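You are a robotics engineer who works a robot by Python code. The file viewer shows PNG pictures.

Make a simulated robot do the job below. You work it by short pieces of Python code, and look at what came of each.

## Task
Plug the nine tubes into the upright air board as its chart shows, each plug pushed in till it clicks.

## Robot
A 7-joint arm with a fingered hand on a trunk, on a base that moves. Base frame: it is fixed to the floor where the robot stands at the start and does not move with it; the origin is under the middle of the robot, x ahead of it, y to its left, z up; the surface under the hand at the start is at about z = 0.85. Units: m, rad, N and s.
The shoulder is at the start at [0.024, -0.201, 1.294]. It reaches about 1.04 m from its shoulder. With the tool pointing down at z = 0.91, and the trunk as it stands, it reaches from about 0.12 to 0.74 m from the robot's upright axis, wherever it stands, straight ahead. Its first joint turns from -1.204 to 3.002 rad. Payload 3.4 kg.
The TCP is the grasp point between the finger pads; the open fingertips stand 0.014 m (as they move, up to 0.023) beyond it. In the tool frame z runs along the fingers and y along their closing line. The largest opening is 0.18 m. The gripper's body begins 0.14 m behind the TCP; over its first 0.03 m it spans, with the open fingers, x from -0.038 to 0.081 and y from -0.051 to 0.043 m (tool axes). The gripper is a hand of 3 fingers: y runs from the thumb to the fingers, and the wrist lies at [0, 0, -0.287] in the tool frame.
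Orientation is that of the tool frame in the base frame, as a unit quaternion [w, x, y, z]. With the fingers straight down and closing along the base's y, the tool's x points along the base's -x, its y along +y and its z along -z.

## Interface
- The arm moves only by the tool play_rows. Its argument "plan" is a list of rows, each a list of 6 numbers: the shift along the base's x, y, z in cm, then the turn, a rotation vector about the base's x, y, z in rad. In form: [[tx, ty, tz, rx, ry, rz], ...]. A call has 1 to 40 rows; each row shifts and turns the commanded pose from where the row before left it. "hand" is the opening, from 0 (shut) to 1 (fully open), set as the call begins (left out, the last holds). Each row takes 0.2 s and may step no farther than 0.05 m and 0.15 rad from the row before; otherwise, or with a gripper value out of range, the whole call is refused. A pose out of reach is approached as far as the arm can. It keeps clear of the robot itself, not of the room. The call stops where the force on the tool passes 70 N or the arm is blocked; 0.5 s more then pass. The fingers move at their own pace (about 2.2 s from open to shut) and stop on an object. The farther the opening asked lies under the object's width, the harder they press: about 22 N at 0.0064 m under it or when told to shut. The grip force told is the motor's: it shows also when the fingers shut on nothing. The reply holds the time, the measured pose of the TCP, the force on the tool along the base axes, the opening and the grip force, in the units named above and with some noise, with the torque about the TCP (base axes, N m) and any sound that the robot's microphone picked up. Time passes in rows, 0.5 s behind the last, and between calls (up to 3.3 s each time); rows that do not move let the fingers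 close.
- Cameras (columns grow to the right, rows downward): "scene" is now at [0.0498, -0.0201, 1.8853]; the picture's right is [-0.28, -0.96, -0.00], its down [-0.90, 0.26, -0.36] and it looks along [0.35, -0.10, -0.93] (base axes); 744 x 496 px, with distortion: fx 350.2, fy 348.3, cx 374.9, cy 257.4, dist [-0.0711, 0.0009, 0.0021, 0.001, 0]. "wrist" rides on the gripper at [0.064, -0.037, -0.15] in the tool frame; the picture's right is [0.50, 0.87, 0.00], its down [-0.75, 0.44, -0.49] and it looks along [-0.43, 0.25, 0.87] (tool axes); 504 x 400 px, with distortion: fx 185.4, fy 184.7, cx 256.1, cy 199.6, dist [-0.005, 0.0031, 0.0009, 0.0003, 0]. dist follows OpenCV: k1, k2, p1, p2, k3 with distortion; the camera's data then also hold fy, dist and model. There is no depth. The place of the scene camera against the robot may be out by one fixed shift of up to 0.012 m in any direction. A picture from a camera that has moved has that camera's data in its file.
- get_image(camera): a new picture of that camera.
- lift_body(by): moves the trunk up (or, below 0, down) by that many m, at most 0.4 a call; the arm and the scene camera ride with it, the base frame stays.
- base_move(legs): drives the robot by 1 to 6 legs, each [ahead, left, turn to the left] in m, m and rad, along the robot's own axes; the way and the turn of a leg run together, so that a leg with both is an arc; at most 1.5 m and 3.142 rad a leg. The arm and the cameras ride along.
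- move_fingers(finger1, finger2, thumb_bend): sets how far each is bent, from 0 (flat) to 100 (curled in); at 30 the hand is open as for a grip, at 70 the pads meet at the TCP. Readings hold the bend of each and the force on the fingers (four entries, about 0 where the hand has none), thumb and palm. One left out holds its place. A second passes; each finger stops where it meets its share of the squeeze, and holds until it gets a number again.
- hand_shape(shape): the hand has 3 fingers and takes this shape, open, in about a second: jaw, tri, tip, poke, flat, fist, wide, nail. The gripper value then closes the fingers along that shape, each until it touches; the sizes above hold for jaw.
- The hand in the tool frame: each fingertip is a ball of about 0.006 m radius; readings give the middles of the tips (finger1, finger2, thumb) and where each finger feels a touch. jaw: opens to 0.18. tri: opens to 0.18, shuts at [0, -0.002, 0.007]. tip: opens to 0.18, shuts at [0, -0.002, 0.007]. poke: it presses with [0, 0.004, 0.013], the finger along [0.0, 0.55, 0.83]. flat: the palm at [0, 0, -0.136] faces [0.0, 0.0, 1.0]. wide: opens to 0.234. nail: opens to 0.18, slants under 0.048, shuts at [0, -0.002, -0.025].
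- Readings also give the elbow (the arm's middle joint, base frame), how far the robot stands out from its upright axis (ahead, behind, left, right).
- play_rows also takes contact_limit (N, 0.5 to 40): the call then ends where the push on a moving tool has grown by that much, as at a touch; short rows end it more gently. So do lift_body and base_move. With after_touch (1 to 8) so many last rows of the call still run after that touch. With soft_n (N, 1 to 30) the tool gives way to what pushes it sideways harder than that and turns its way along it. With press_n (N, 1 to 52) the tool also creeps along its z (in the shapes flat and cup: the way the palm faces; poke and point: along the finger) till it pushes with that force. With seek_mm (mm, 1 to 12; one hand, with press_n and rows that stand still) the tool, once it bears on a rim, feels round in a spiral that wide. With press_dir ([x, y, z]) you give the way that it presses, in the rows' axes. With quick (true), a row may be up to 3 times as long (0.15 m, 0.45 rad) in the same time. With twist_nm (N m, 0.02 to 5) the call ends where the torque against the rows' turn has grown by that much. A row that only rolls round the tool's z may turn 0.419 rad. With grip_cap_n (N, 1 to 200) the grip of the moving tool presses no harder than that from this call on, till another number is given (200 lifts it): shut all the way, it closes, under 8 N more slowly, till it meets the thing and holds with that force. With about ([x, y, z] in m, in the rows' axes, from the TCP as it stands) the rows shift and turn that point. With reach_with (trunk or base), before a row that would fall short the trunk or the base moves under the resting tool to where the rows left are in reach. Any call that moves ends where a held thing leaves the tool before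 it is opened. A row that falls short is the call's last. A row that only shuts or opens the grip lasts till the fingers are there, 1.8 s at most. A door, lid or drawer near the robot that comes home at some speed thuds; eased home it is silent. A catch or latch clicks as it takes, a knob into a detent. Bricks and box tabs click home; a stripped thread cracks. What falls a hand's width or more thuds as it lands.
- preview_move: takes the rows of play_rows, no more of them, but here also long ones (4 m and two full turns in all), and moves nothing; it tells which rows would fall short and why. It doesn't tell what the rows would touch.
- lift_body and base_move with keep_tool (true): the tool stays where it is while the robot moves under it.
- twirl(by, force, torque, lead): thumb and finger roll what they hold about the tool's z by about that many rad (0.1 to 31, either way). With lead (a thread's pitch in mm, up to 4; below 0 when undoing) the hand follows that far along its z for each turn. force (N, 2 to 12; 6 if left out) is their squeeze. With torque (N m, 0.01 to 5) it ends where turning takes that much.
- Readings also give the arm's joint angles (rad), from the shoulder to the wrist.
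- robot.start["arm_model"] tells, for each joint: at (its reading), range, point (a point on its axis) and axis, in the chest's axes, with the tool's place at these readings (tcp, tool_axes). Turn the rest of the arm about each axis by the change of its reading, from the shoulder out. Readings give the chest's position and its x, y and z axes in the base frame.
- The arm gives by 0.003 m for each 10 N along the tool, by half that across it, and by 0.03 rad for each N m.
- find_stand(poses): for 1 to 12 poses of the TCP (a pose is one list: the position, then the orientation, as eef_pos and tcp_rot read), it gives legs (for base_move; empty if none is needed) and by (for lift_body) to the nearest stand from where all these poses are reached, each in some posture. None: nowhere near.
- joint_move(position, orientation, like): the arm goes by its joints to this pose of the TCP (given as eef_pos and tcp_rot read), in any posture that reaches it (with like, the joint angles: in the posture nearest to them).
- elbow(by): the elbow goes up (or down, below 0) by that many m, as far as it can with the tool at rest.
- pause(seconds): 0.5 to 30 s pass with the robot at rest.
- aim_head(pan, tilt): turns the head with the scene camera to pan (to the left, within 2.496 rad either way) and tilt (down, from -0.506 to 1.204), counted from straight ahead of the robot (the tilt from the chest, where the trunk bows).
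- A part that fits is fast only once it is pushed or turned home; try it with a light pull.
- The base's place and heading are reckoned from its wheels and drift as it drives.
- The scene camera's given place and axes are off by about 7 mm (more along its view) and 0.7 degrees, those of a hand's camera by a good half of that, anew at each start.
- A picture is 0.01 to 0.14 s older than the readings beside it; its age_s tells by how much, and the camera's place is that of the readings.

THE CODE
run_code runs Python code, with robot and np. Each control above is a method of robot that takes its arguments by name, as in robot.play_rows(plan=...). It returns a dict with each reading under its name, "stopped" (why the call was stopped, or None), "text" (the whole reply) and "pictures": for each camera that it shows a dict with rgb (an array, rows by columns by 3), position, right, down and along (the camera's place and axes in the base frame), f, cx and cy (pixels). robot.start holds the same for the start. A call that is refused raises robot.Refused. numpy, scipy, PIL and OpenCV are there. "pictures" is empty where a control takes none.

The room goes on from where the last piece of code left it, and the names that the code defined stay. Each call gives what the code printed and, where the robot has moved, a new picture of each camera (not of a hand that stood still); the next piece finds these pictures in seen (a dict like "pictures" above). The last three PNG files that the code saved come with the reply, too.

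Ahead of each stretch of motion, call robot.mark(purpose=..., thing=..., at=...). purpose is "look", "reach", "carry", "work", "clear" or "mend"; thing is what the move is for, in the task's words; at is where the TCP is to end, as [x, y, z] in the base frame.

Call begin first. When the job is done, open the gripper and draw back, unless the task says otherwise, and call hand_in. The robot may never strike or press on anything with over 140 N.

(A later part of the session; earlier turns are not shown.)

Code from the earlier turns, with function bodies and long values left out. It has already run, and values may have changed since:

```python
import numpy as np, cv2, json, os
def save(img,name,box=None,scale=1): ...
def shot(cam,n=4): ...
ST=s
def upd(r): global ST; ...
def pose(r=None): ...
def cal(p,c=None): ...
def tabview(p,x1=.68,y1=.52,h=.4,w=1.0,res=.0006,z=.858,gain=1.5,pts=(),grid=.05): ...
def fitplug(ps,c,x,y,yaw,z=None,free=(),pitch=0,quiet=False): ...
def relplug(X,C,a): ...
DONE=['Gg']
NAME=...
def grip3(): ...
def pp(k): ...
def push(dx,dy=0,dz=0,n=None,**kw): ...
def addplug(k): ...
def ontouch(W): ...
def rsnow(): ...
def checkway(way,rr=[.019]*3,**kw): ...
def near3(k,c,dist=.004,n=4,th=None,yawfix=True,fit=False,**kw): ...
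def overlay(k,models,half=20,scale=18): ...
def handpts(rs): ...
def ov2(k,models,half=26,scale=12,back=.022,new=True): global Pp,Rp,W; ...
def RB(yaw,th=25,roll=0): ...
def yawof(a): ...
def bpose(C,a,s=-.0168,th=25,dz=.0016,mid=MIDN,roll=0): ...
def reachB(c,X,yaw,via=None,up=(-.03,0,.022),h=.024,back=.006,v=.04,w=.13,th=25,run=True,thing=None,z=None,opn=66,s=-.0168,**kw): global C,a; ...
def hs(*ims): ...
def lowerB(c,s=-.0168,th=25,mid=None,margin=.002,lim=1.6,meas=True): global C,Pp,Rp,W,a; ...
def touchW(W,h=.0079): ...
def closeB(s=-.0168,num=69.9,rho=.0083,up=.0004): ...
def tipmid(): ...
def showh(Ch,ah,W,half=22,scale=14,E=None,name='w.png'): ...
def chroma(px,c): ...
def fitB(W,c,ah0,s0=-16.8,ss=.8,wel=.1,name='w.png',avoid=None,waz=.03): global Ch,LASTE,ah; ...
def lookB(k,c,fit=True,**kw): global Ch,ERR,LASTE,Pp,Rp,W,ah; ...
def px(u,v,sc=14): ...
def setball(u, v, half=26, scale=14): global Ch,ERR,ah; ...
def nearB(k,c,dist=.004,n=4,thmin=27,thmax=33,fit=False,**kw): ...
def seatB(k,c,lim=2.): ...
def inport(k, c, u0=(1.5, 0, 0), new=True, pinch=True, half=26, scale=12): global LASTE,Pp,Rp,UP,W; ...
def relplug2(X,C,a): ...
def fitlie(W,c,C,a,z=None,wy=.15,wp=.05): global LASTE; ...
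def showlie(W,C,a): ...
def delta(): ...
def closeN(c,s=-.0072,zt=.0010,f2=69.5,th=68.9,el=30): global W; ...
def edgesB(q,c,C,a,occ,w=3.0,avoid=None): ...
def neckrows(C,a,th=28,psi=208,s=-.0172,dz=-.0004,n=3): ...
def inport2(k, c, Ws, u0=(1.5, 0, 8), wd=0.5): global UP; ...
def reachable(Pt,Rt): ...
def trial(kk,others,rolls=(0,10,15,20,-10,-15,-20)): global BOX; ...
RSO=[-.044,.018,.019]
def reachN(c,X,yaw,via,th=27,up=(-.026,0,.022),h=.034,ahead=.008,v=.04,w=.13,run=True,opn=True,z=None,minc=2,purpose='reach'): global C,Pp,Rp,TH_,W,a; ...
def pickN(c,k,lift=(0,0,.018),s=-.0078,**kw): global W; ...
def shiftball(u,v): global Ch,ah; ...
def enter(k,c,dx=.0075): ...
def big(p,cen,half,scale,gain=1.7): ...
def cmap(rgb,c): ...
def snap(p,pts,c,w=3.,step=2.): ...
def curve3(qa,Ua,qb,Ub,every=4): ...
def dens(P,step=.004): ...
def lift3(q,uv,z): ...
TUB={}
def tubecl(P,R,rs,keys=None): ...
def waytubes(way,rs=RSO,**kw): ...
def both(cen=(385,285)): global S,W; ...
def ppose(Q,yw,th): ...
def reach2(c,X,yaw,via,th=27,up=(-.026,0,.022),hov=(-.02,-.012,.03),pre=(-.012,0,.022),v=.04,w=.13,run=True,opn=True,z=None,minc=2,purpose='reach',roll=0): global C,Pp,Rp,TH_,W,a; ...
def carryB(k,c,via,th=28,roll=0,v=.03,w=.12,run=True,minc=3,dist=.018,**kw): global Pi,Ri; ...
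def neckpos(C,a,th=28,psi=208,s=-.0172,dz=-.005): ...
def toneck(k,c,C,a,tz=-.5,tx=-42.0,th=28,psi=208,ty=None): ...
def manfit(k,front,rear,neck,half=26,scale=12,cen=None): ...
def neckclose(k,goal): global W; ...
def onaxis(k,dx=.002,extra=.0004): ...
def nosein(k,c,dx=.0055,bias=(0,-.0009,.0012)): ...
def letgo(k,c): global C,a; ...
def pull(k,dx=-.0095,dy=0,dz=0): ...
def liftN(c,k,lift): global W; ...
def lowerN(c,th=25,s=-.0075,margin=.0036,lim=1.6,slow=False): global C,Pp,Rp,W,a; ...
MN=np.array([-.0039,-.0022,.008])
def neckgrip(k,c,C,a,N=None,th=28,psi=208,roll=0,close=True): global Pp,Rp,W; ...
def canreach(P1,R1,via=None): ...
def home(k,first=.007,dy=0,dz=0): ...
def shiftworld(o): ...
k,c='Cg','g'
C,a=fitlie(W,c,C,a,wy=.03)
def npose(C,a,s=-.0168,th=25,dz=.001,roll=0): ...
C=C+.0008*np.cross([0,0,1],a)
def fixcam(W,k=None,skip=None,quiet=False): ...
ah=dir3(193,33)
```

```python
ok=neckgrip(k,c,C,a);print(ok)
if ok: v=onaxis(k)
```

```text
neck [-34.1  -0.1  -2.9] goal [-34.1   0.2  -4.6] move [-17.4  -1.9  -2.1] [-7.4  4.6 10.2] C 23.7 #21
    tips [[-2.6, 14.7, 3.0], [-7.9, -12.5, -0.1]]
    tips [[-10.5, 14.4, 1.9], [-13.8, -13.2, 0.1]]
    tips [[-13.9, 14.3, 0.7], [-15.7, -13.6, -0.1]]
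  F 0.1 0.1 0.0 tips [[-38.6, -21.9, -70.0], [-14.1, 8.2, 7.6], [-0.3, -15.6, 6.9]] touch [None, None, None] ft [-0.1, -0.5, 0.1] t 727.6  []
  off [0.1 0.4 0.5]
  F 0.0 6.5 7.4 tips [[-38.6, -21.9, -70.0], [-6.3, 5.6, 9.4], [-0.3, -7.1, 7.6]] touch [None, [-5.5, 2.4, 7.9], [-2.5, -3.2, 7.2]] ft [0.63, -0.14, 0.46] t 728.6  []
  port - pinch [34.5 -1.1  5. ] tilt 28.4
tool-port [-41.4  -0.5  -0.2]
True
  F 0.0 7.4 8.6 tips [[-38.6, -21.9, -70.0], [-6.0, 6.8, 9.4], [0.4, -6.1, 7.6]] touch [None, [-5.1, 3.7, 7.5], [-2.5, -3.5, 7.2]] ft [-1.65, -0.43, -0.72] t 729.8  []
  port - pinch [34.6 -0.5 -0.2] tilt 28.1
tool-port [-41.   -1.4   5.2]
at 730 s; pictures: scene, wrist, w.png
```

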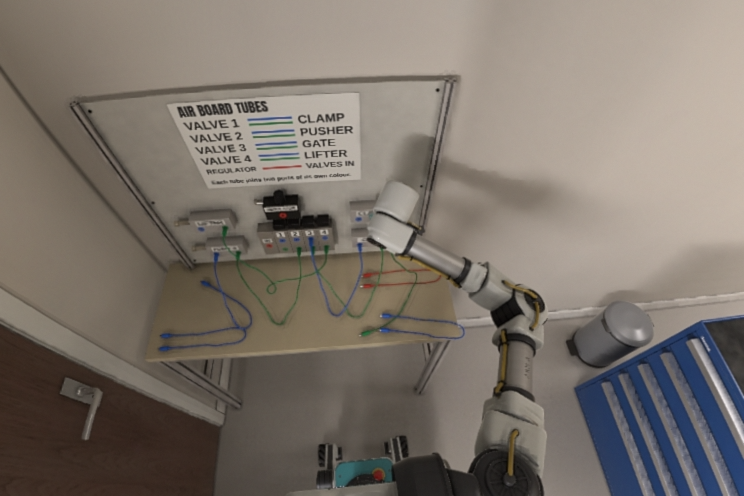

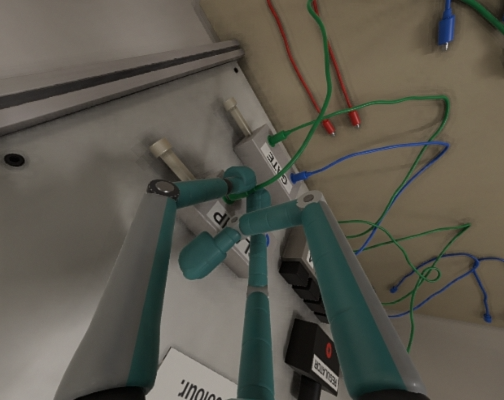

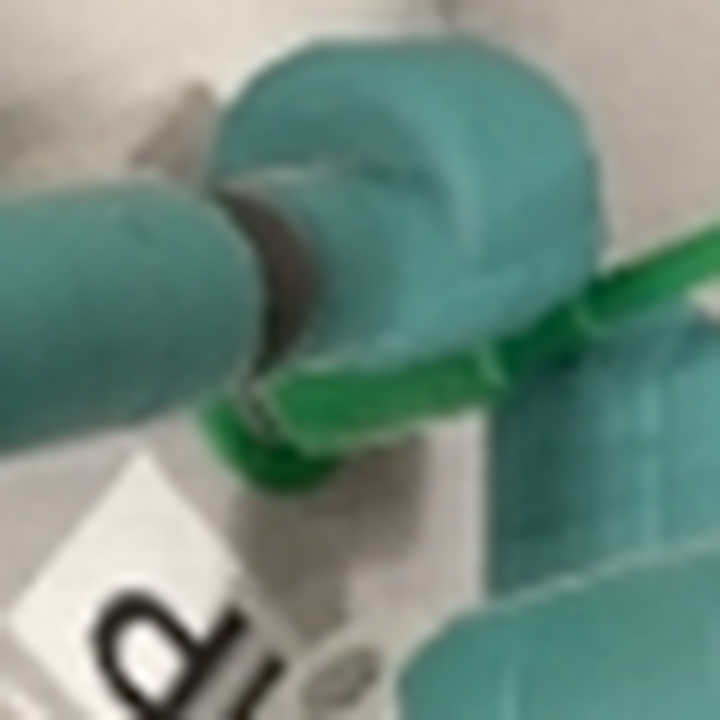

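```python
robot.mark(purpose='work',thing='press the plug home in '+NAME[k],at=(pose()[0]+[.01,0,0]).round(3).tolist())
h=home(k,.0078,.0001,0)
```

```text
['heard: snap']
  F 0.0 6.8 7.5 tips [[-38.6, -21.9, -70.0], [-3.4, 1.9, 6.9], [0.6, -9.9, 9.0]] touch [None, [-8.7, 0.0, 10.9], [-3.0, -7.7, 10.0]] ft [-11.17, 0.18, -0.52] t 731.3  ['heard: snap']
  port - pinch [25.4  1.6  1.2] tilt 28.0
tool-port [-36.4  -1.    4.8] True
at 731 s; pictures: scene, wrist, w.png
```

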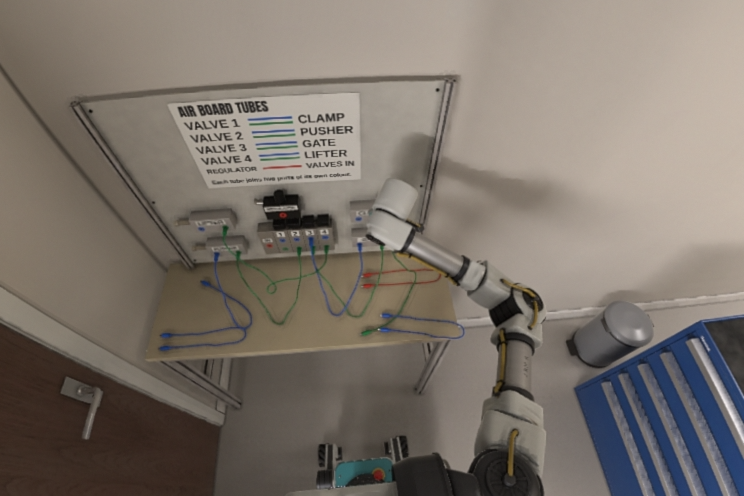

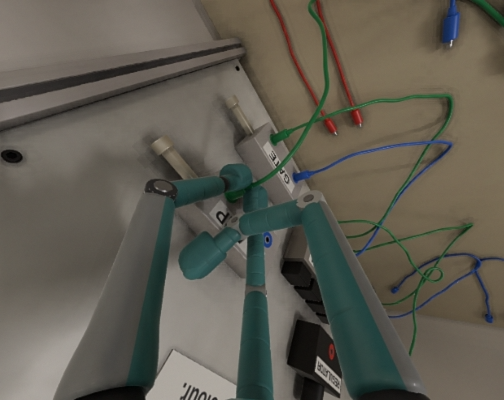

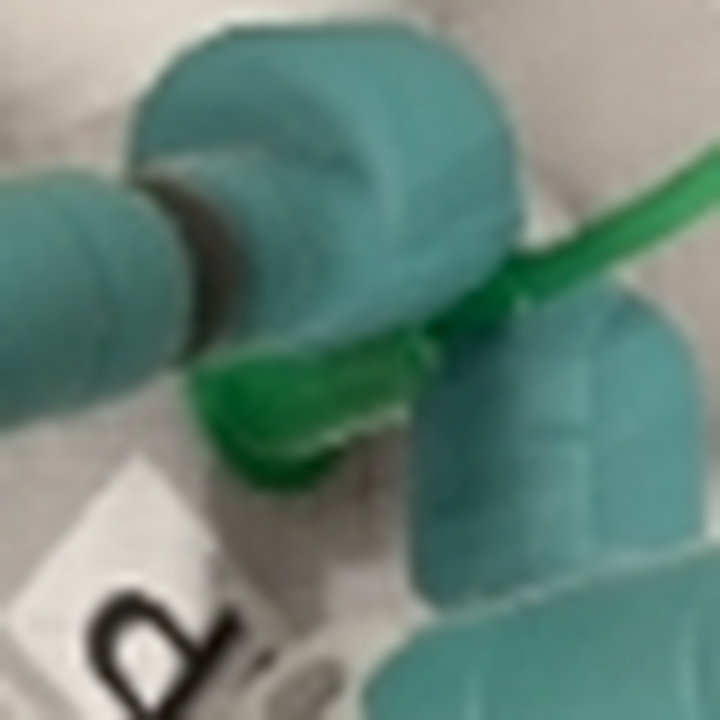

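```python
pull(k,-.0095,-.0008,0)
S=shot('scene',8);save(tabview(cal(S),x1=.60,y1=-.08,h=.36,w=.48,res=.00045),'t.png')
```

```text
F 0.0 0.5 0.3 tips [[-38.6, -21.9, -70.0], [-9.4, 4.1, 9.5], [0.6, -5.8, 7.4]] touch [None, [-8.4, 1.3, 8.4], [-4.5, -3.6, 8.1]] ft [1.93, -0.15, -0.25] t 732.9  []
[1.6, 0.5, 0.0]
  port - pinch [33.   0.8 -0.7] tilt 28.2
[-42.4  -2.8   5. ]
at 733 s; pictures: scene, wrist, w.png, t.png
```

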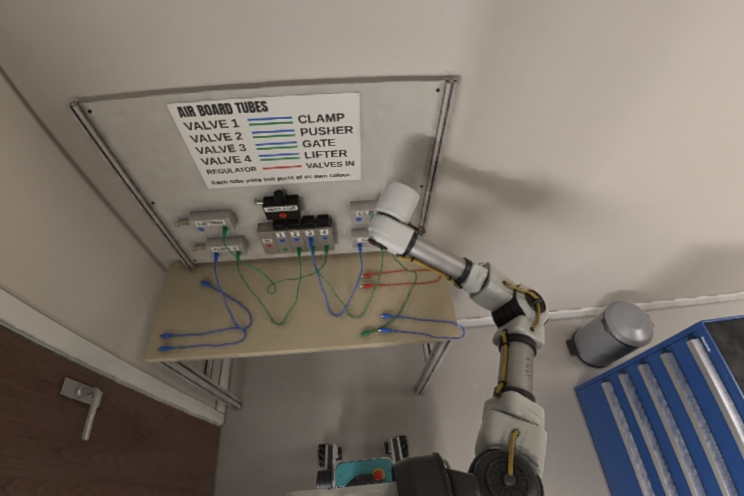

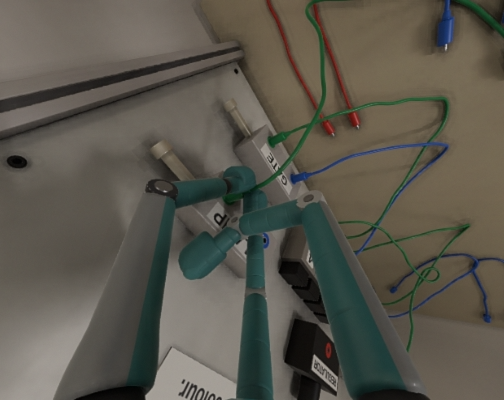

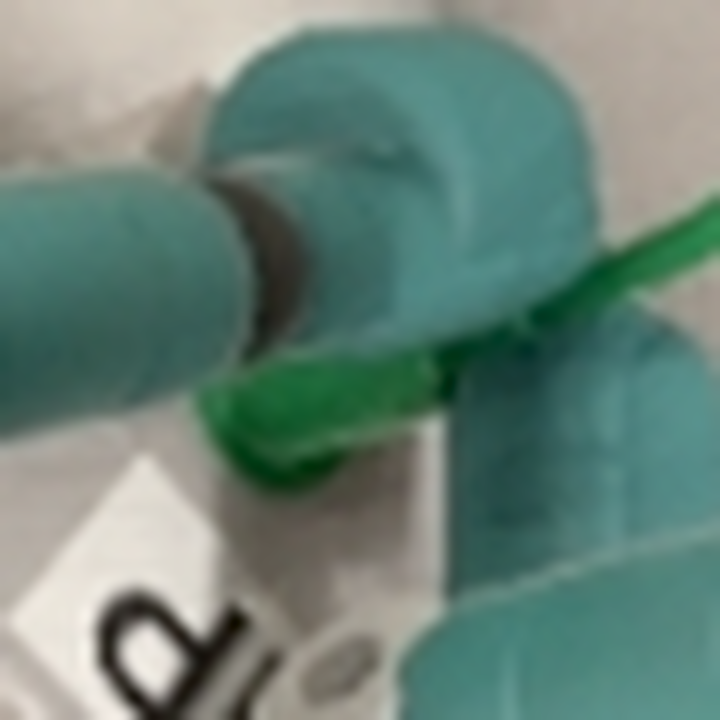

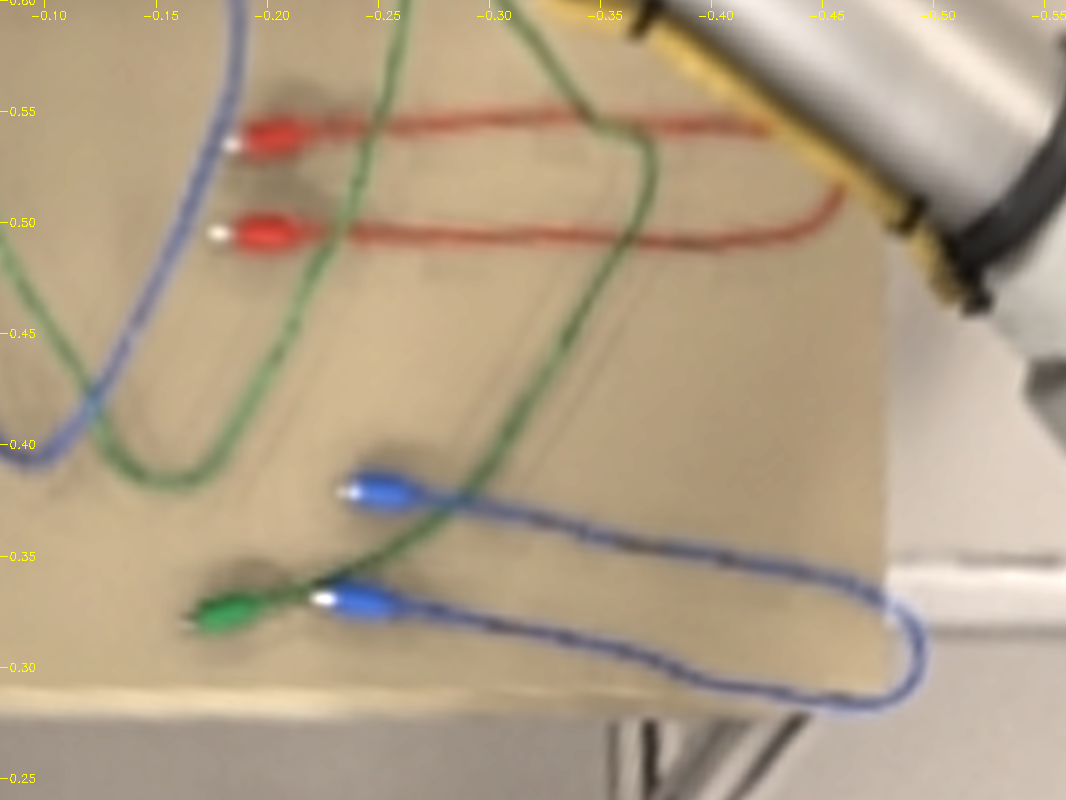

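```python
DONE.append(k);addplug(k)
W=fixcam(shot('wrist',6),k);qs,qw=cal(S),cal(W)
save(hs(big(S,(400,290),(50,55),7),big(W,(300,95),(95,95),4)),'w.png');print(handpts(RSO).shape)
```

```text
portfit n 29 r 9.31 rms 0.08
portfit n 30 r 9.36 rms 0.26
fixcam ['Gb', 'Gg', 'Cb', 'Cg'] [-0.6  -0.07  1.37  0.17 -0.09  0.09] res px 0.28
origin 350 235 scale 7
origin 205 0 scale 4
(76, 4)
at 733 s; pictures: w.png
```

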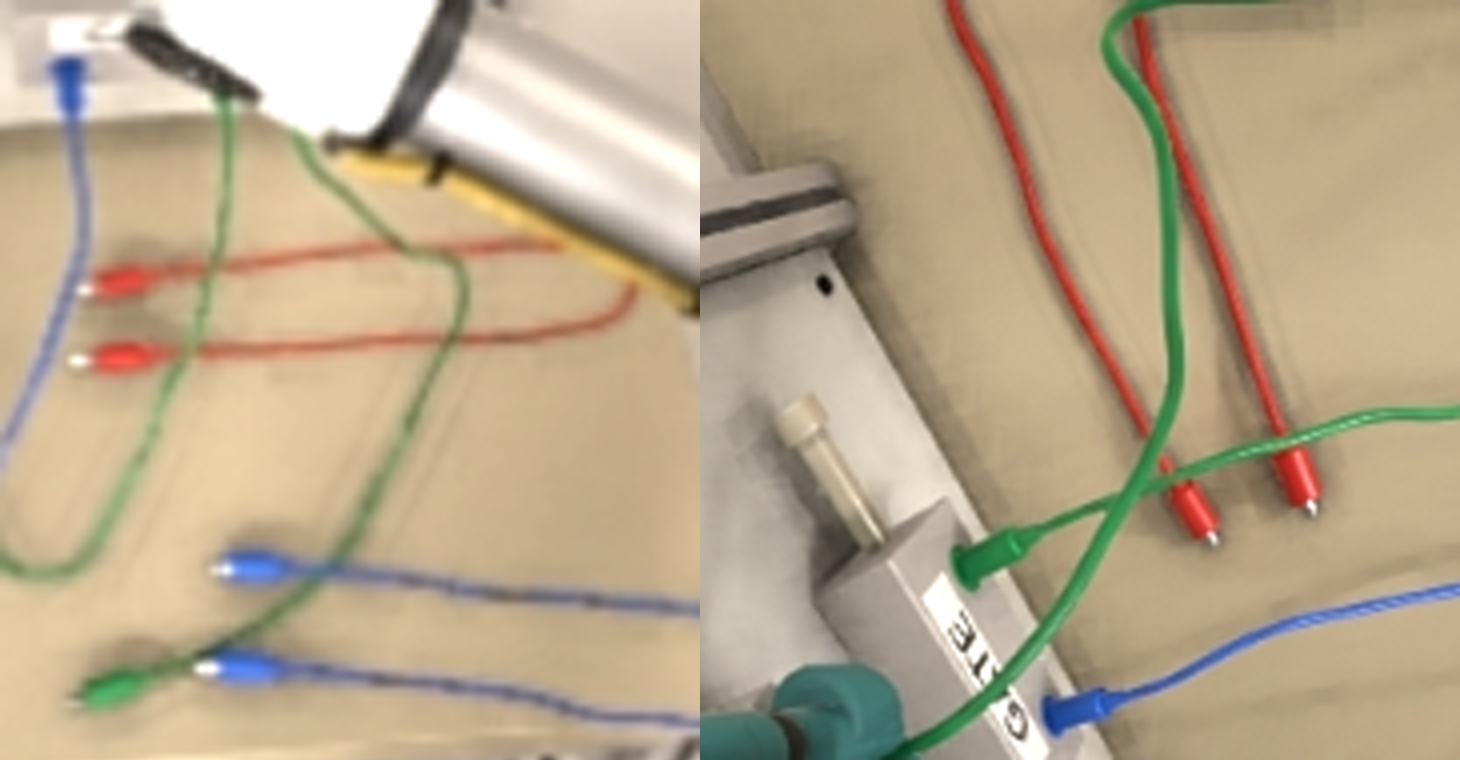

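```python
def zp(pts,o,s): return np.array(pts,float)/s+np.array(o)-.5+.5/s
Uw=snap(qw,zp([(200,755),(300,685),(380,580),(440,480),(472,390),(470,280),(465,160),(440,95),(410,50),(425,12),(520,0)],(205,0),4),'g')
Us=snap(qs,zp([(297,135),(320,175),(370,220),(405,250),(450,262),(463,295),(440,370),(400,450),(350,545),(290,600),(220,645),(150,678)],(350,235),7),'g',step=1.)
r=curve3(qw,Uw,qs,Us,every=8);print(r.round(1))
```

```text
[[ 254.4  187.9  516.7 -274.2 1140.7   25.9   14.4]
 [ 268.6  180.   515.1 -269.1 1125.7   22.1   30.3]
 [ 280.3  169.5  517.6 -263.2 1102.1   18.    43. ]
 [ 290.4  157.3  516.5 -261.  1079.4   13.6   41.5]
 [ 299.5  144.   511.6 -262.7 1060.8    8.8   36. ]
 [ 307.5  130.1  504.  -268.  1048.1    4.2   26.5]
 [ 315.6  116.4  493.7 -275.  1043.9    0.     6.3]
 [ 321.8  101.5  487.2 -281.8 1031.6    0.1    7.3]
 [ 323.3   85.8  484.1 -291.3 1019.     0.1    7.4]
 [ 322.1   69.7  483.6 -302.4 1002.2    0.     8. ]
 [ 321.7   53.5  481.8 -314.   987.3    0.1    8. ]
 [ 320.2   37.9  481.3 -326.4  968.9    0.1   14.2]
 [ 314.1   23.1  485.5 -342.1  946.8    0.     9.4]
 [ 307.     8.8  498.5 -366.2  879.6    0.    62.6]
 [ 316.9    0.6  479.8 -359.4  921.7    0.1   47.4]]
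at 733 s; pictures: none, as the robot has not moved
```

```python
TUB['RGr']=dens(np.array([(.555,-.254,1.104),(.52,-.257,1.092),(.50,-.266,1.065),(.487,-.282,1.03),(.482,-.314,.987),(.485,-.342,.947),(.48,-.355,.92),(.45,-.345,.885),(.41,-.31,.865),(.375,-.285,.857)]))
k,c='1g','g'
C,a=fitplug([S],c,.324,-.18,102,quiet=True);print(C,yawof(a))
print(pose()[0])
reach2(c,C[:2],yawof(a),[((.46,-.235,1.135),.15),((.375,-.215,1.06),.5),((.34,-.215,.97),.85)],th=29,hov=(-.02,-.012,.03),pre=(-.012,0,.03),up=(-.024,0,.02),v=.045,run=False)
pk=npose(C,a,s=-.007,th=29);print(canreach(*pk,via=npose(C,a,s=-.02,th=29,dz=.1)))
```

```text
[ 0.3258 -0.1831  0.857 ] 104.63299999856224
[ 0.5459 -0.2569  1.1084]
  way: 17 rows, least clearance C 34.8 #21 at row 0 | every row is in reach
  tubes {'RGr': (11.0, 21, 0)}
  at hover tGg 78.8 #72 at pick tGg 83.5 #72 {}
NOT RUN
every row is in reach
at 733 s; pictures: scene, wrist
```

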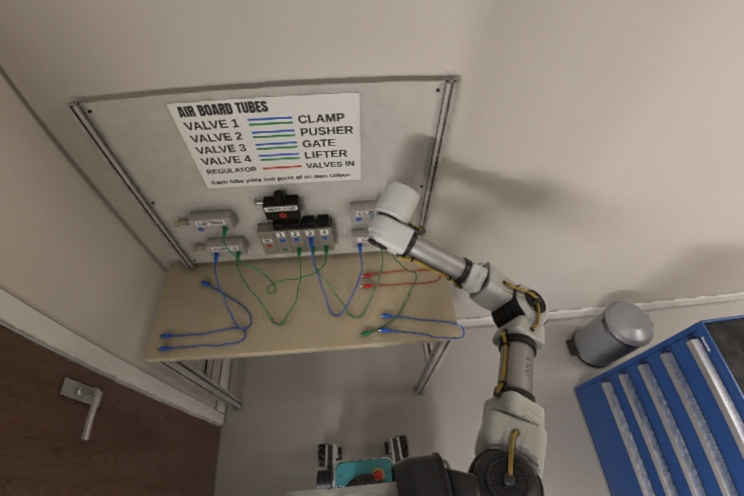

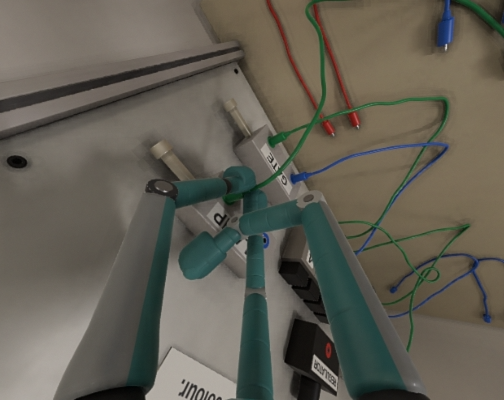

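```python
reach2(c,C[:2],yawof(a),[((.46,-.235,1.135),.15),((.375,-.215,1.06),.5),((.34,-.215,.97),.85)],th=29,hov=(-.02,-.012,.03),pre=(-.012,0,.03),up=(-.024,0,.02),v=.045)
```

```text
way: 17 rows, least clearance C 34.8 #21 at row 0 | every row is in reach
  tubes {'RGr': (11.0, 21, 0)}
  at hover tGg 78.8 #72 at pick tGg 83.5 #72 {}
  F 0.0 0.1 0.1 tips [[-38.6, -21.9, -70.0], [-16.2, 8.7, 7.3], [0.1, -19.2, 6.8]] touch [None, None, None] ft [0.18, 0.2, 0.1] t 734.1  []
  F 0.0 0.1 0.1 tips [[-38.6, -21.9, -70.0], [-16.2, 8.7, 7.3], [0.1, -19.2, 6.8]] touch [None, None, None] ft [-0.3, 0.7, -0.4] t 737.9  []
[0.897, 0.766, -1.051, 1.937, 1.489, -1.393, -2.871]
lying [ 326.7 -182.7  103.7] n 80 rms 0.44
at 738 s; pictures: scene, wrist, w.png
```

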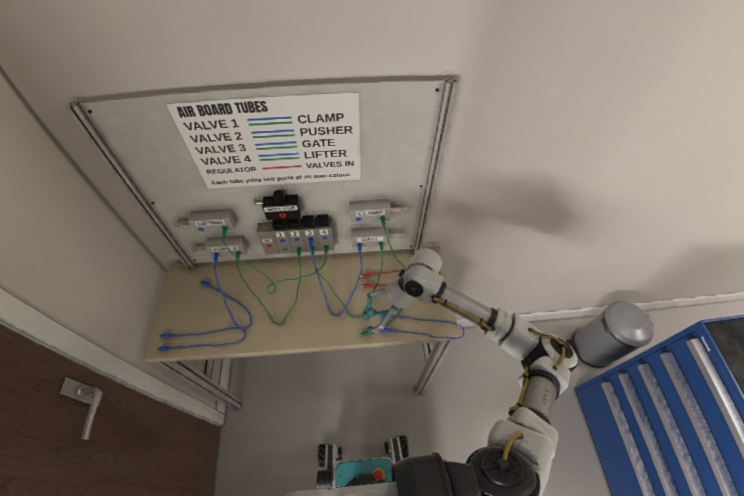

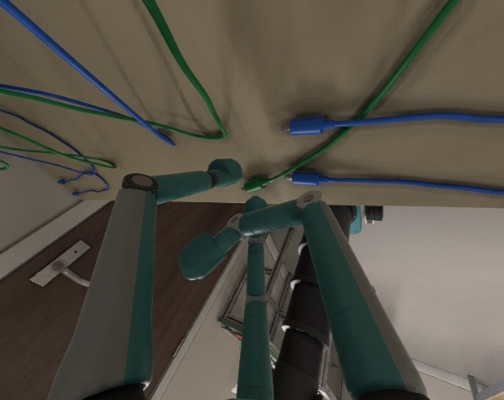

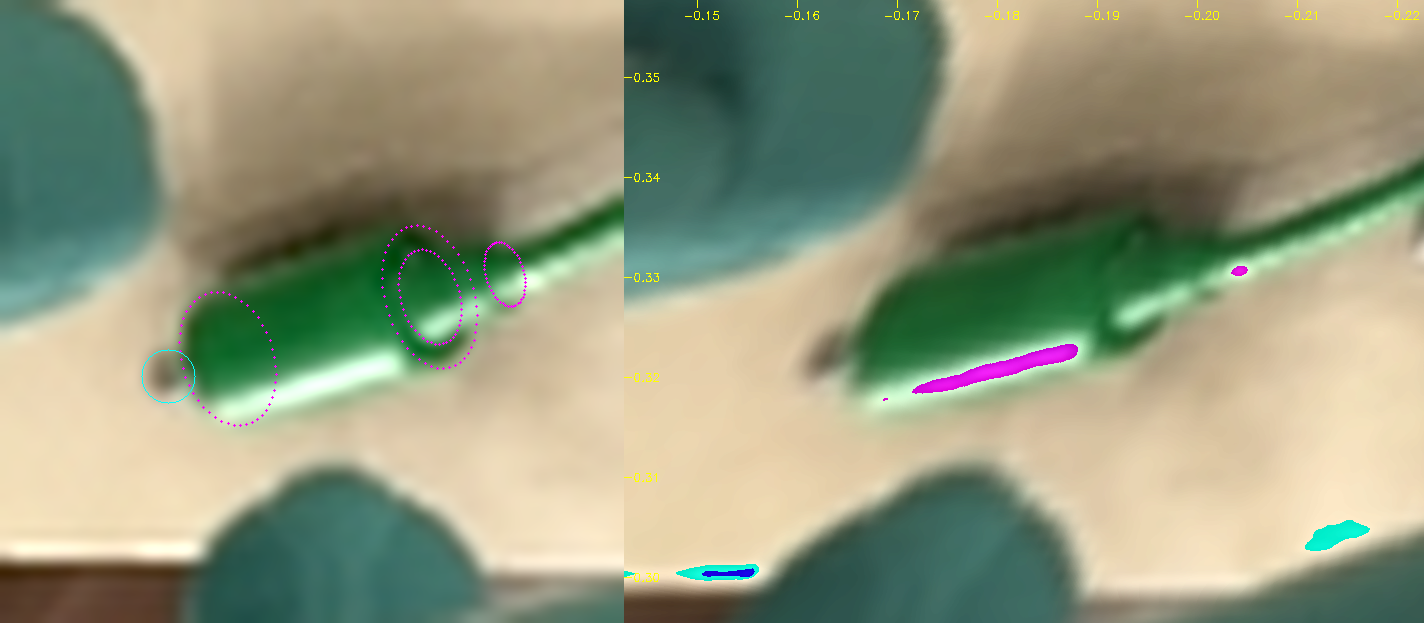

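```python
save(big(W,(330,140),(70,60),8),'w.png')
```

```text
origin 260 80 scale 8
at 738 s; pictures: w.png
```

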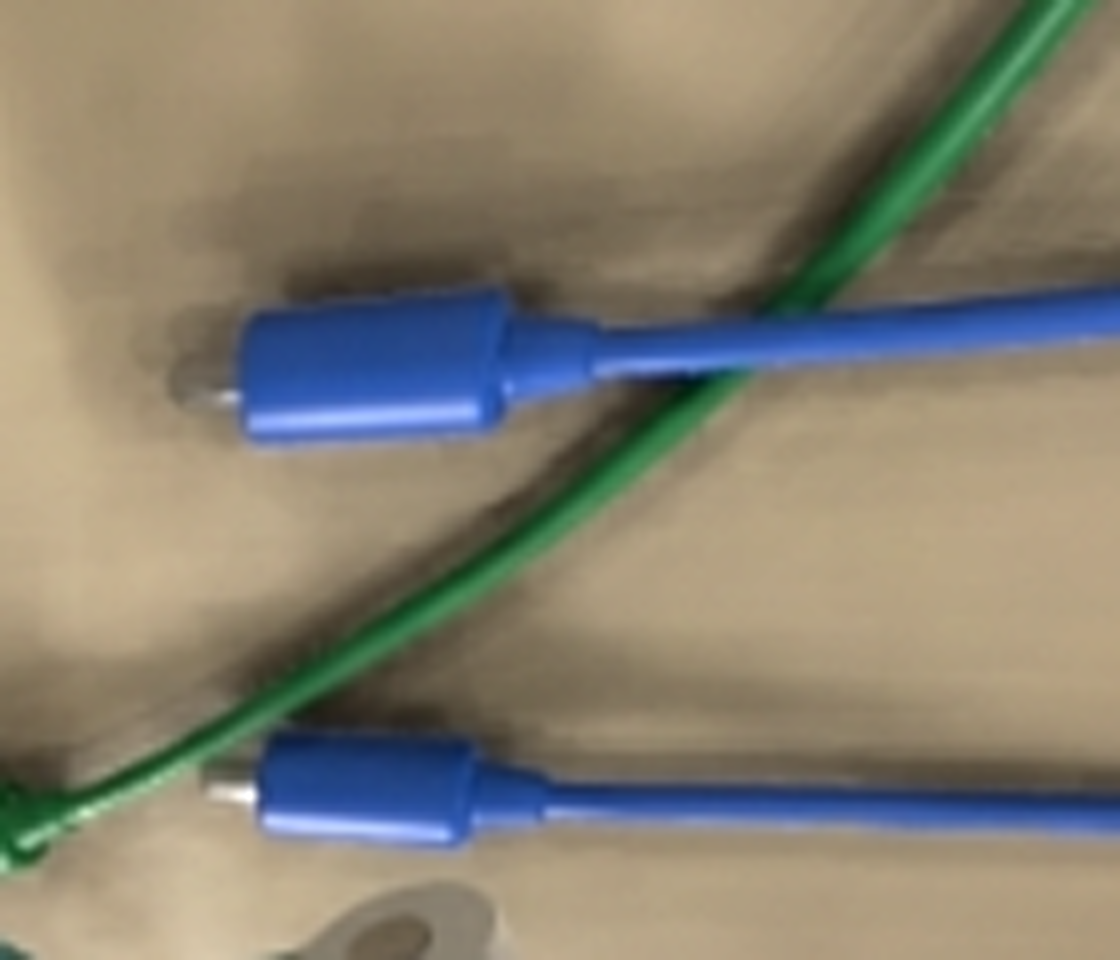

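```python
Cg_,ag_=C.copy(),a.copy()
k,c='Cb','b'
C,a=fitplug([W],c,.379,-.253,84,quiet=True);C,a=fitlie(W,c,C,a,wy=.03)
q=cal(W);Ug=snap(q,zp([(60,810),(200,750),(350,660),(500,565),(640,450),(730,380),(830,265),(950,130),(1060,5)],(260,80),8),'g')
G=np.array([lift3(q,u,.8525) for u in Ug]);print(relplug(G[::4],C,a).round(0).tolist())
for DY in (0,-8,8):
    pk=npose(C,a,s=-.0078,th=29);f=np.array(ST['fingertips']);T=pk[0]+f[1:]@pk[1].T
    print(DY,relplug(T,C,a).tolist(),'tip-green',np.linalg.norm((G-T[0])[:,:2],axis=1).min().round(4),tubecl(*pk,RSO,['RGr','G1r']),canreach(*pk))
DY=0
save(tabview(q,x1=.43,y1=-.16,h=.13,w=.18,res=.00017,grid=.01,z=.854),'t.png')
```

```text
lying [ 380.8 -253.    82.8] n 136 rms 0.28
[[49.0, 58.0, -4.0], [39.0, 54.0, -4.0], [30.0, 49.0, -4.0], [22.0, 44.0, -4.0], [14.0, 39.0, -4.0], [8.0, 35.0, -4.0], [1.0, 30.0, -4.0], [-5.0, 26.0, -4.0], [-10.0, 22.0, -4.0], [-15.0, 18.0, -4.0], [-20.0, 14.0, -4.0], [-24.0, 10.0, -4.0], [-28.0, 6.0, -4.0], [-33.0, 4.0, -4.0], [-34.0, -2.0, -4.0], [-38.0, -5.0, -4.0], [-41.0, -8.0, -4.0], [-43.0, -12.0, -4.0], [-45.0, -15.0, -4.0], [-47.0, -18.0, -4.0], [-49.0, -21.0, -4.0]]
0 [[-4.2, 16.1, 3.8], [-6.1, -16.2, 3.3]] tip-green 0.0084 {'G1r': (51.9, 54), 'RGr': (22.7, 42)} every row is in reach
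-8 [[-2.0, 15.4, 3.8], [-8.4, -16.3, 3.3]] tip-green 0.0103 {'G1r': (58.8, 52), 'RGr': (20.7, 42)} every row is in reach
8 [[-6.5, 16.4, 3.8], [-3.9, -15.8, 3.3]] tip-green 0.0067 {'G1r': (44.1, 55), 'RGr': (21.5, 21)} every row is in reach
at 738 s; pictures: scene, wrist, t.png
```

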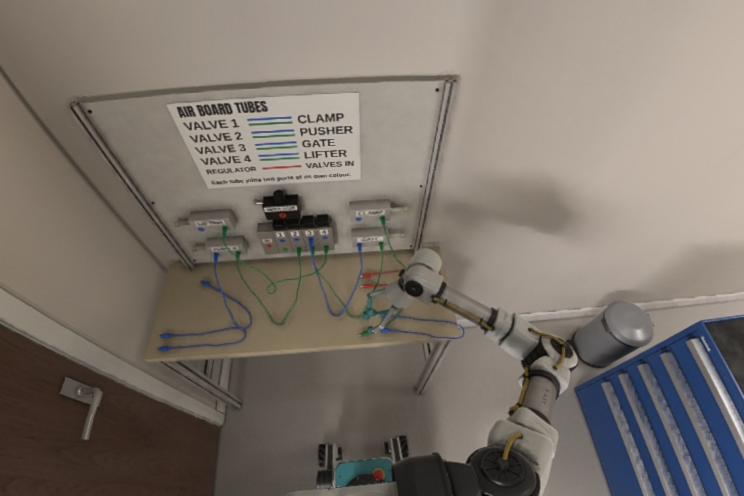

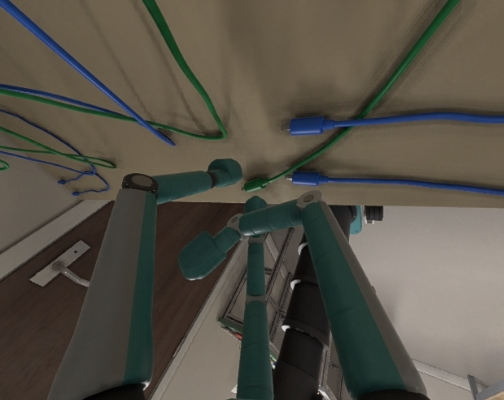

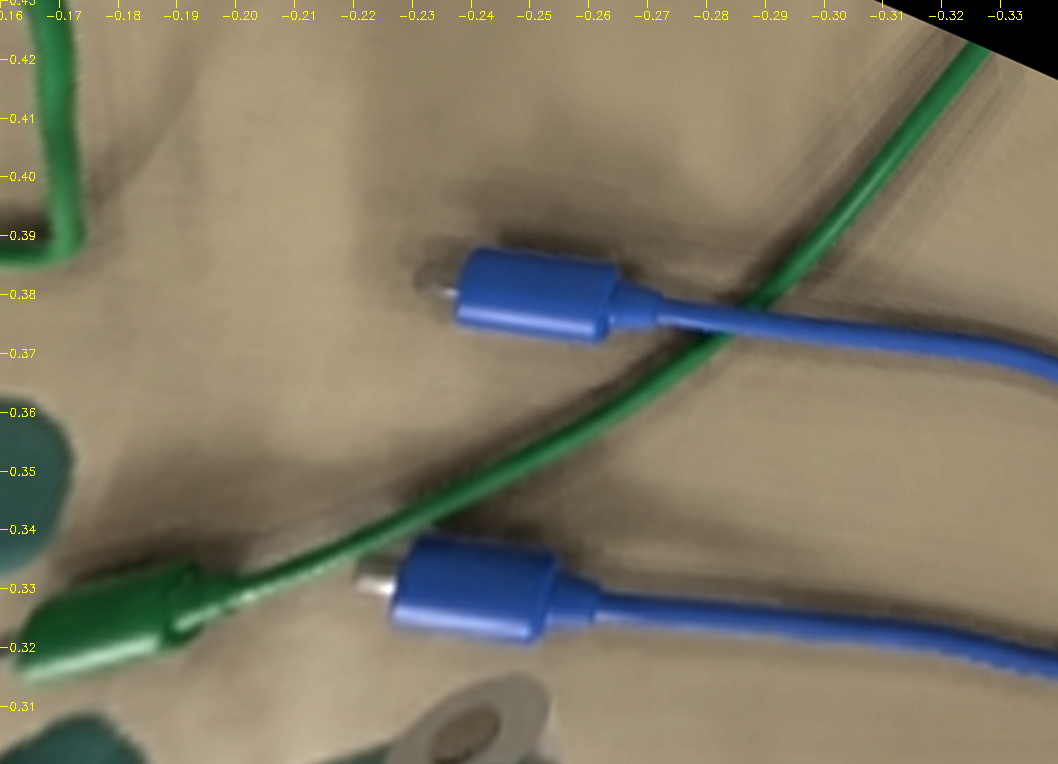

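```python
DY=-5
reach2(c,C[:2],yawof(a),[],th=29,hov=(-.016,-.009,.024),pre=None,up=None,v=.035,opn=False)
```

```text
way: 6 rows, least clearance tGg 76.4 #55 at row 4 | every row is in reach
  tubes {}
  at hover tGg 77.0 #55 at pick tGg 83.7 #55 {'RGr': (22.2, 42)}
  F 0.1 0.0 0.1 tips [[-38.6, -21.9, -70.0], [-16.2, 8.7, 7.3], [0.1, -19.2, 6.8]] touch [None, None, None] ft [-0.2, 0.5, 0.4] t 739.7  []
[0.808, 0.93, -1.005, 2.0, 1.349, -1.21, -2.51]
lying [ 379.8 -253.2   81.6] n 80 rms 0.26
at 740 s; pictures: scene, wrist, w.png
```

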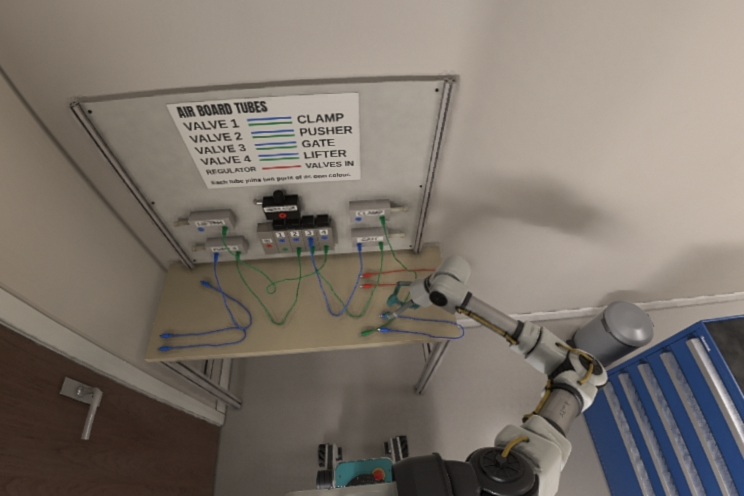

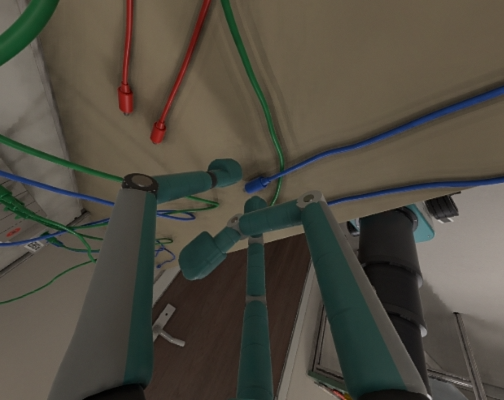

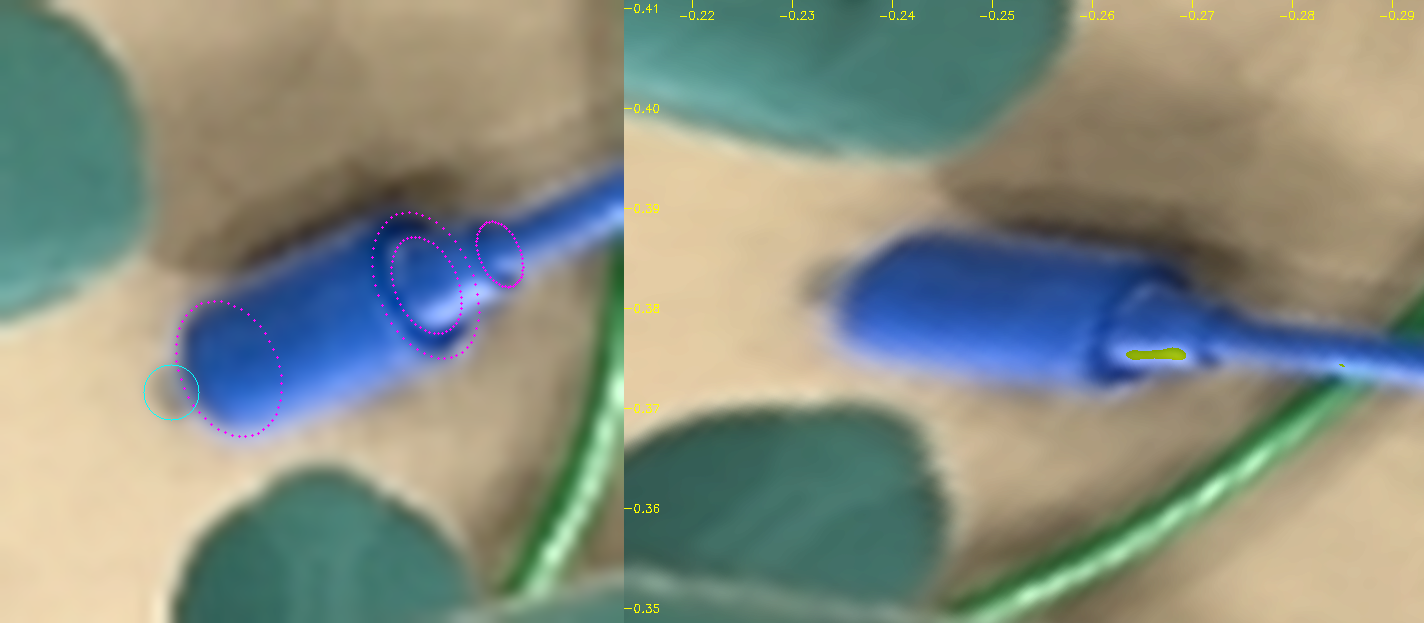

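```python
DY=-3;C=C-.001*np.cross([0,0,1],a)
pickN(c,k,lift=(0,-.004,.018));DY=0
```

```text
move [ -8.3   8.2 -21.4] [0.2 0.2 0.7] tGg 83.2 #55
  F 0.1 1.9 0.1 tips [[-38.6, -21.9, -70.0], [-14.9, 9.4, 7.1], [0.2, -18.6, 7.2]] touch [None, [-13.0, 11.5, 16.0], None] ft [-0.6, 0.0, 2.2] t 743.1 stopped in row 8: the force on the tool changed by as much as was asked; the commanded pose now lies on the row's line, as far along as the tool got []
  tip heights (eef) [93.   8.5  8. ]
  touch z corr 0.6
lying [ 379.4 -252.8   82. ] n 57 rms 0.37
  tips rel plug [[-5.3, 15.1, 1.3], [-7.9, -16.6, 0.9]] closed mid [-8.5, -0.9, -0.9]
  shift [-0.8  0.8  2.4]
  F 0.0 11.0 8.8 tips [[-38.6, -21.9, -70.0], [-7.7, 6.7, 8.2], [0.2, -11.0, 7.6]] touch [None, [-6.9, 4.5, 9.7], [-1.2, -8.0, 7.9]] ft [0.13, 0.36, 1.61] t 745.2  []
  tip heights (eef) [94.5  6.5  7.5]
[100.0, 68.0, 67.0]
inhand az 205.8 el 28.4 pinch at [-6.9  1.   0.3] ball [-24.6 -12.7  21.7] n 36 rms 0.29
  contact offset: forward 0.5 down 0.7 | tips apart 19.4 touches apart 13.9
  F 0.1 4.3 4.4 tips [[-38.6, -21.9, -70.0], [-9.9, 6.0, 8.2], [0.4, -11.8, 8.0]] touch [None, [-8.6, 2.2, 9.1], [-2.3, -8.8, 8.9]] ft [0.3, -0.4, -0.1] t 746.3  []
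inhand az 194.5 el 31.0 pinch at [-1.3  1.3  0.8] ball [-22.2  -9.   20.6] n 36 rms 0.44
  contact offset: forward 1.1 down 0.4 | tips apart 20.6 touches apart 12.7
at 748 s; pictures: scene, wrist, w.png
```

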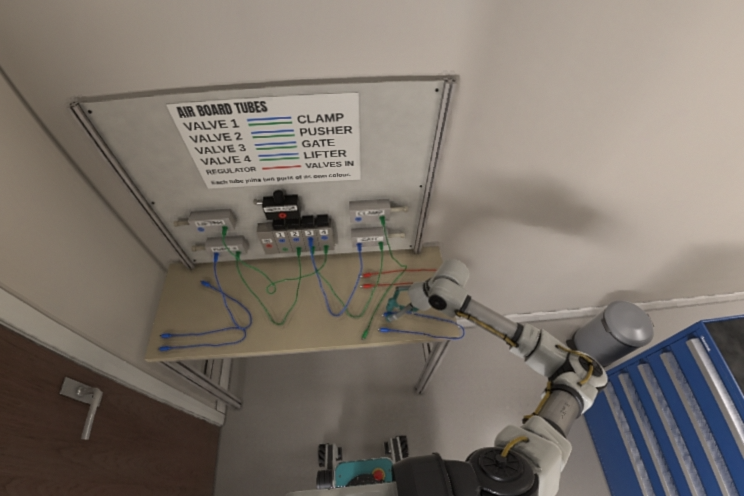

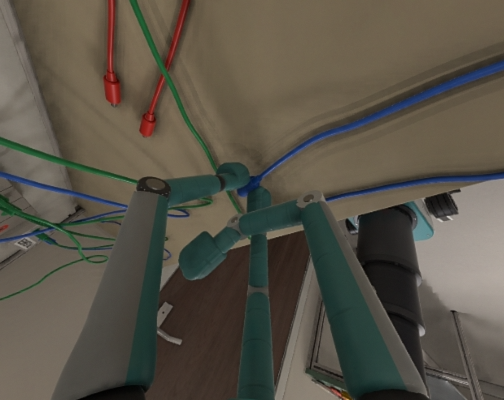

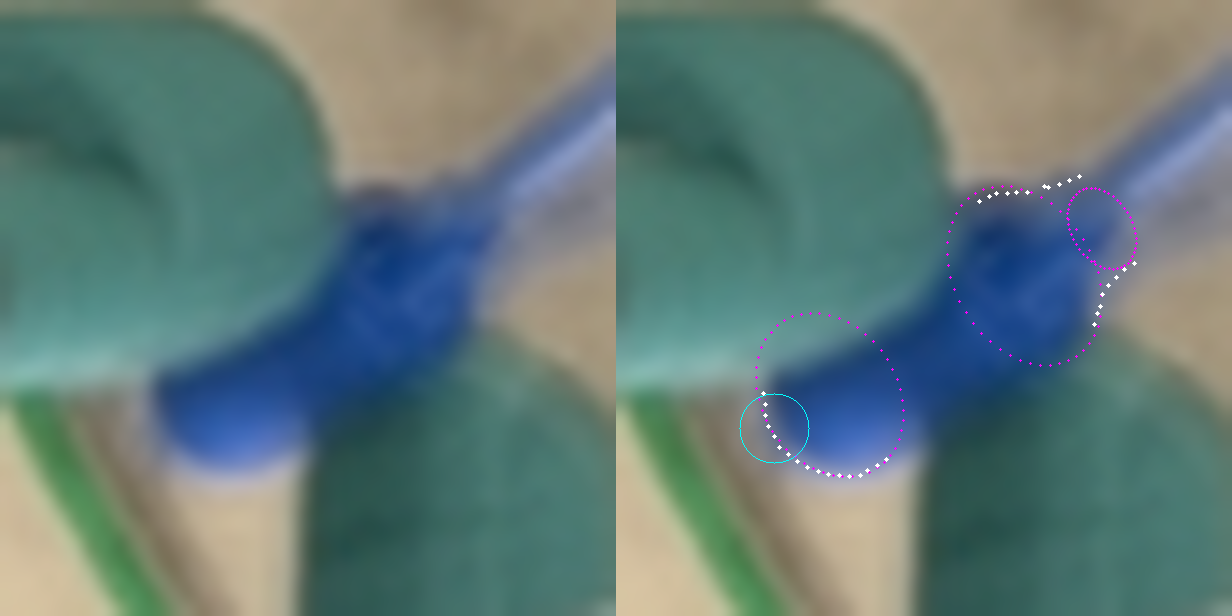

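```python
upd(robot.pause(seconds=.5));grip3();print(ST['bend'])
W=shot('wrist',6);fitB(W,c,ah,s0=-6,ss=.2,wel=.05);delta()
S=shot('scene',8);save(tabview(cal(S),x1=.56,y1=-.08,h=.32,w=.44,res=.0004),'t.png')
```

```text
F 0.1 5.9 5.9 tips [[-38.6, -21.9, -70.0], [-5.2, 6.8, 7.6], [0.9, -13.6, 8.8]] touch [None, [-4.2, 2.9, 9.0], [0.1, -9.4, 8.9]] ft [0.08, 0.19, -0.23] t 748.6  []
[100.0, 69.0, 68.0]
inhand az 187.2 el 33.9 pinch at [-5.4  0.5  0.2] ball [-22.7  -6.4  23.2] n 33 rms 0.24
  contact offset: forward 0.3 down 0.7 | tips apart 21.3 touches apart 13.0
at 749 s; pictures: scene, wrist, w.png, t.png
```

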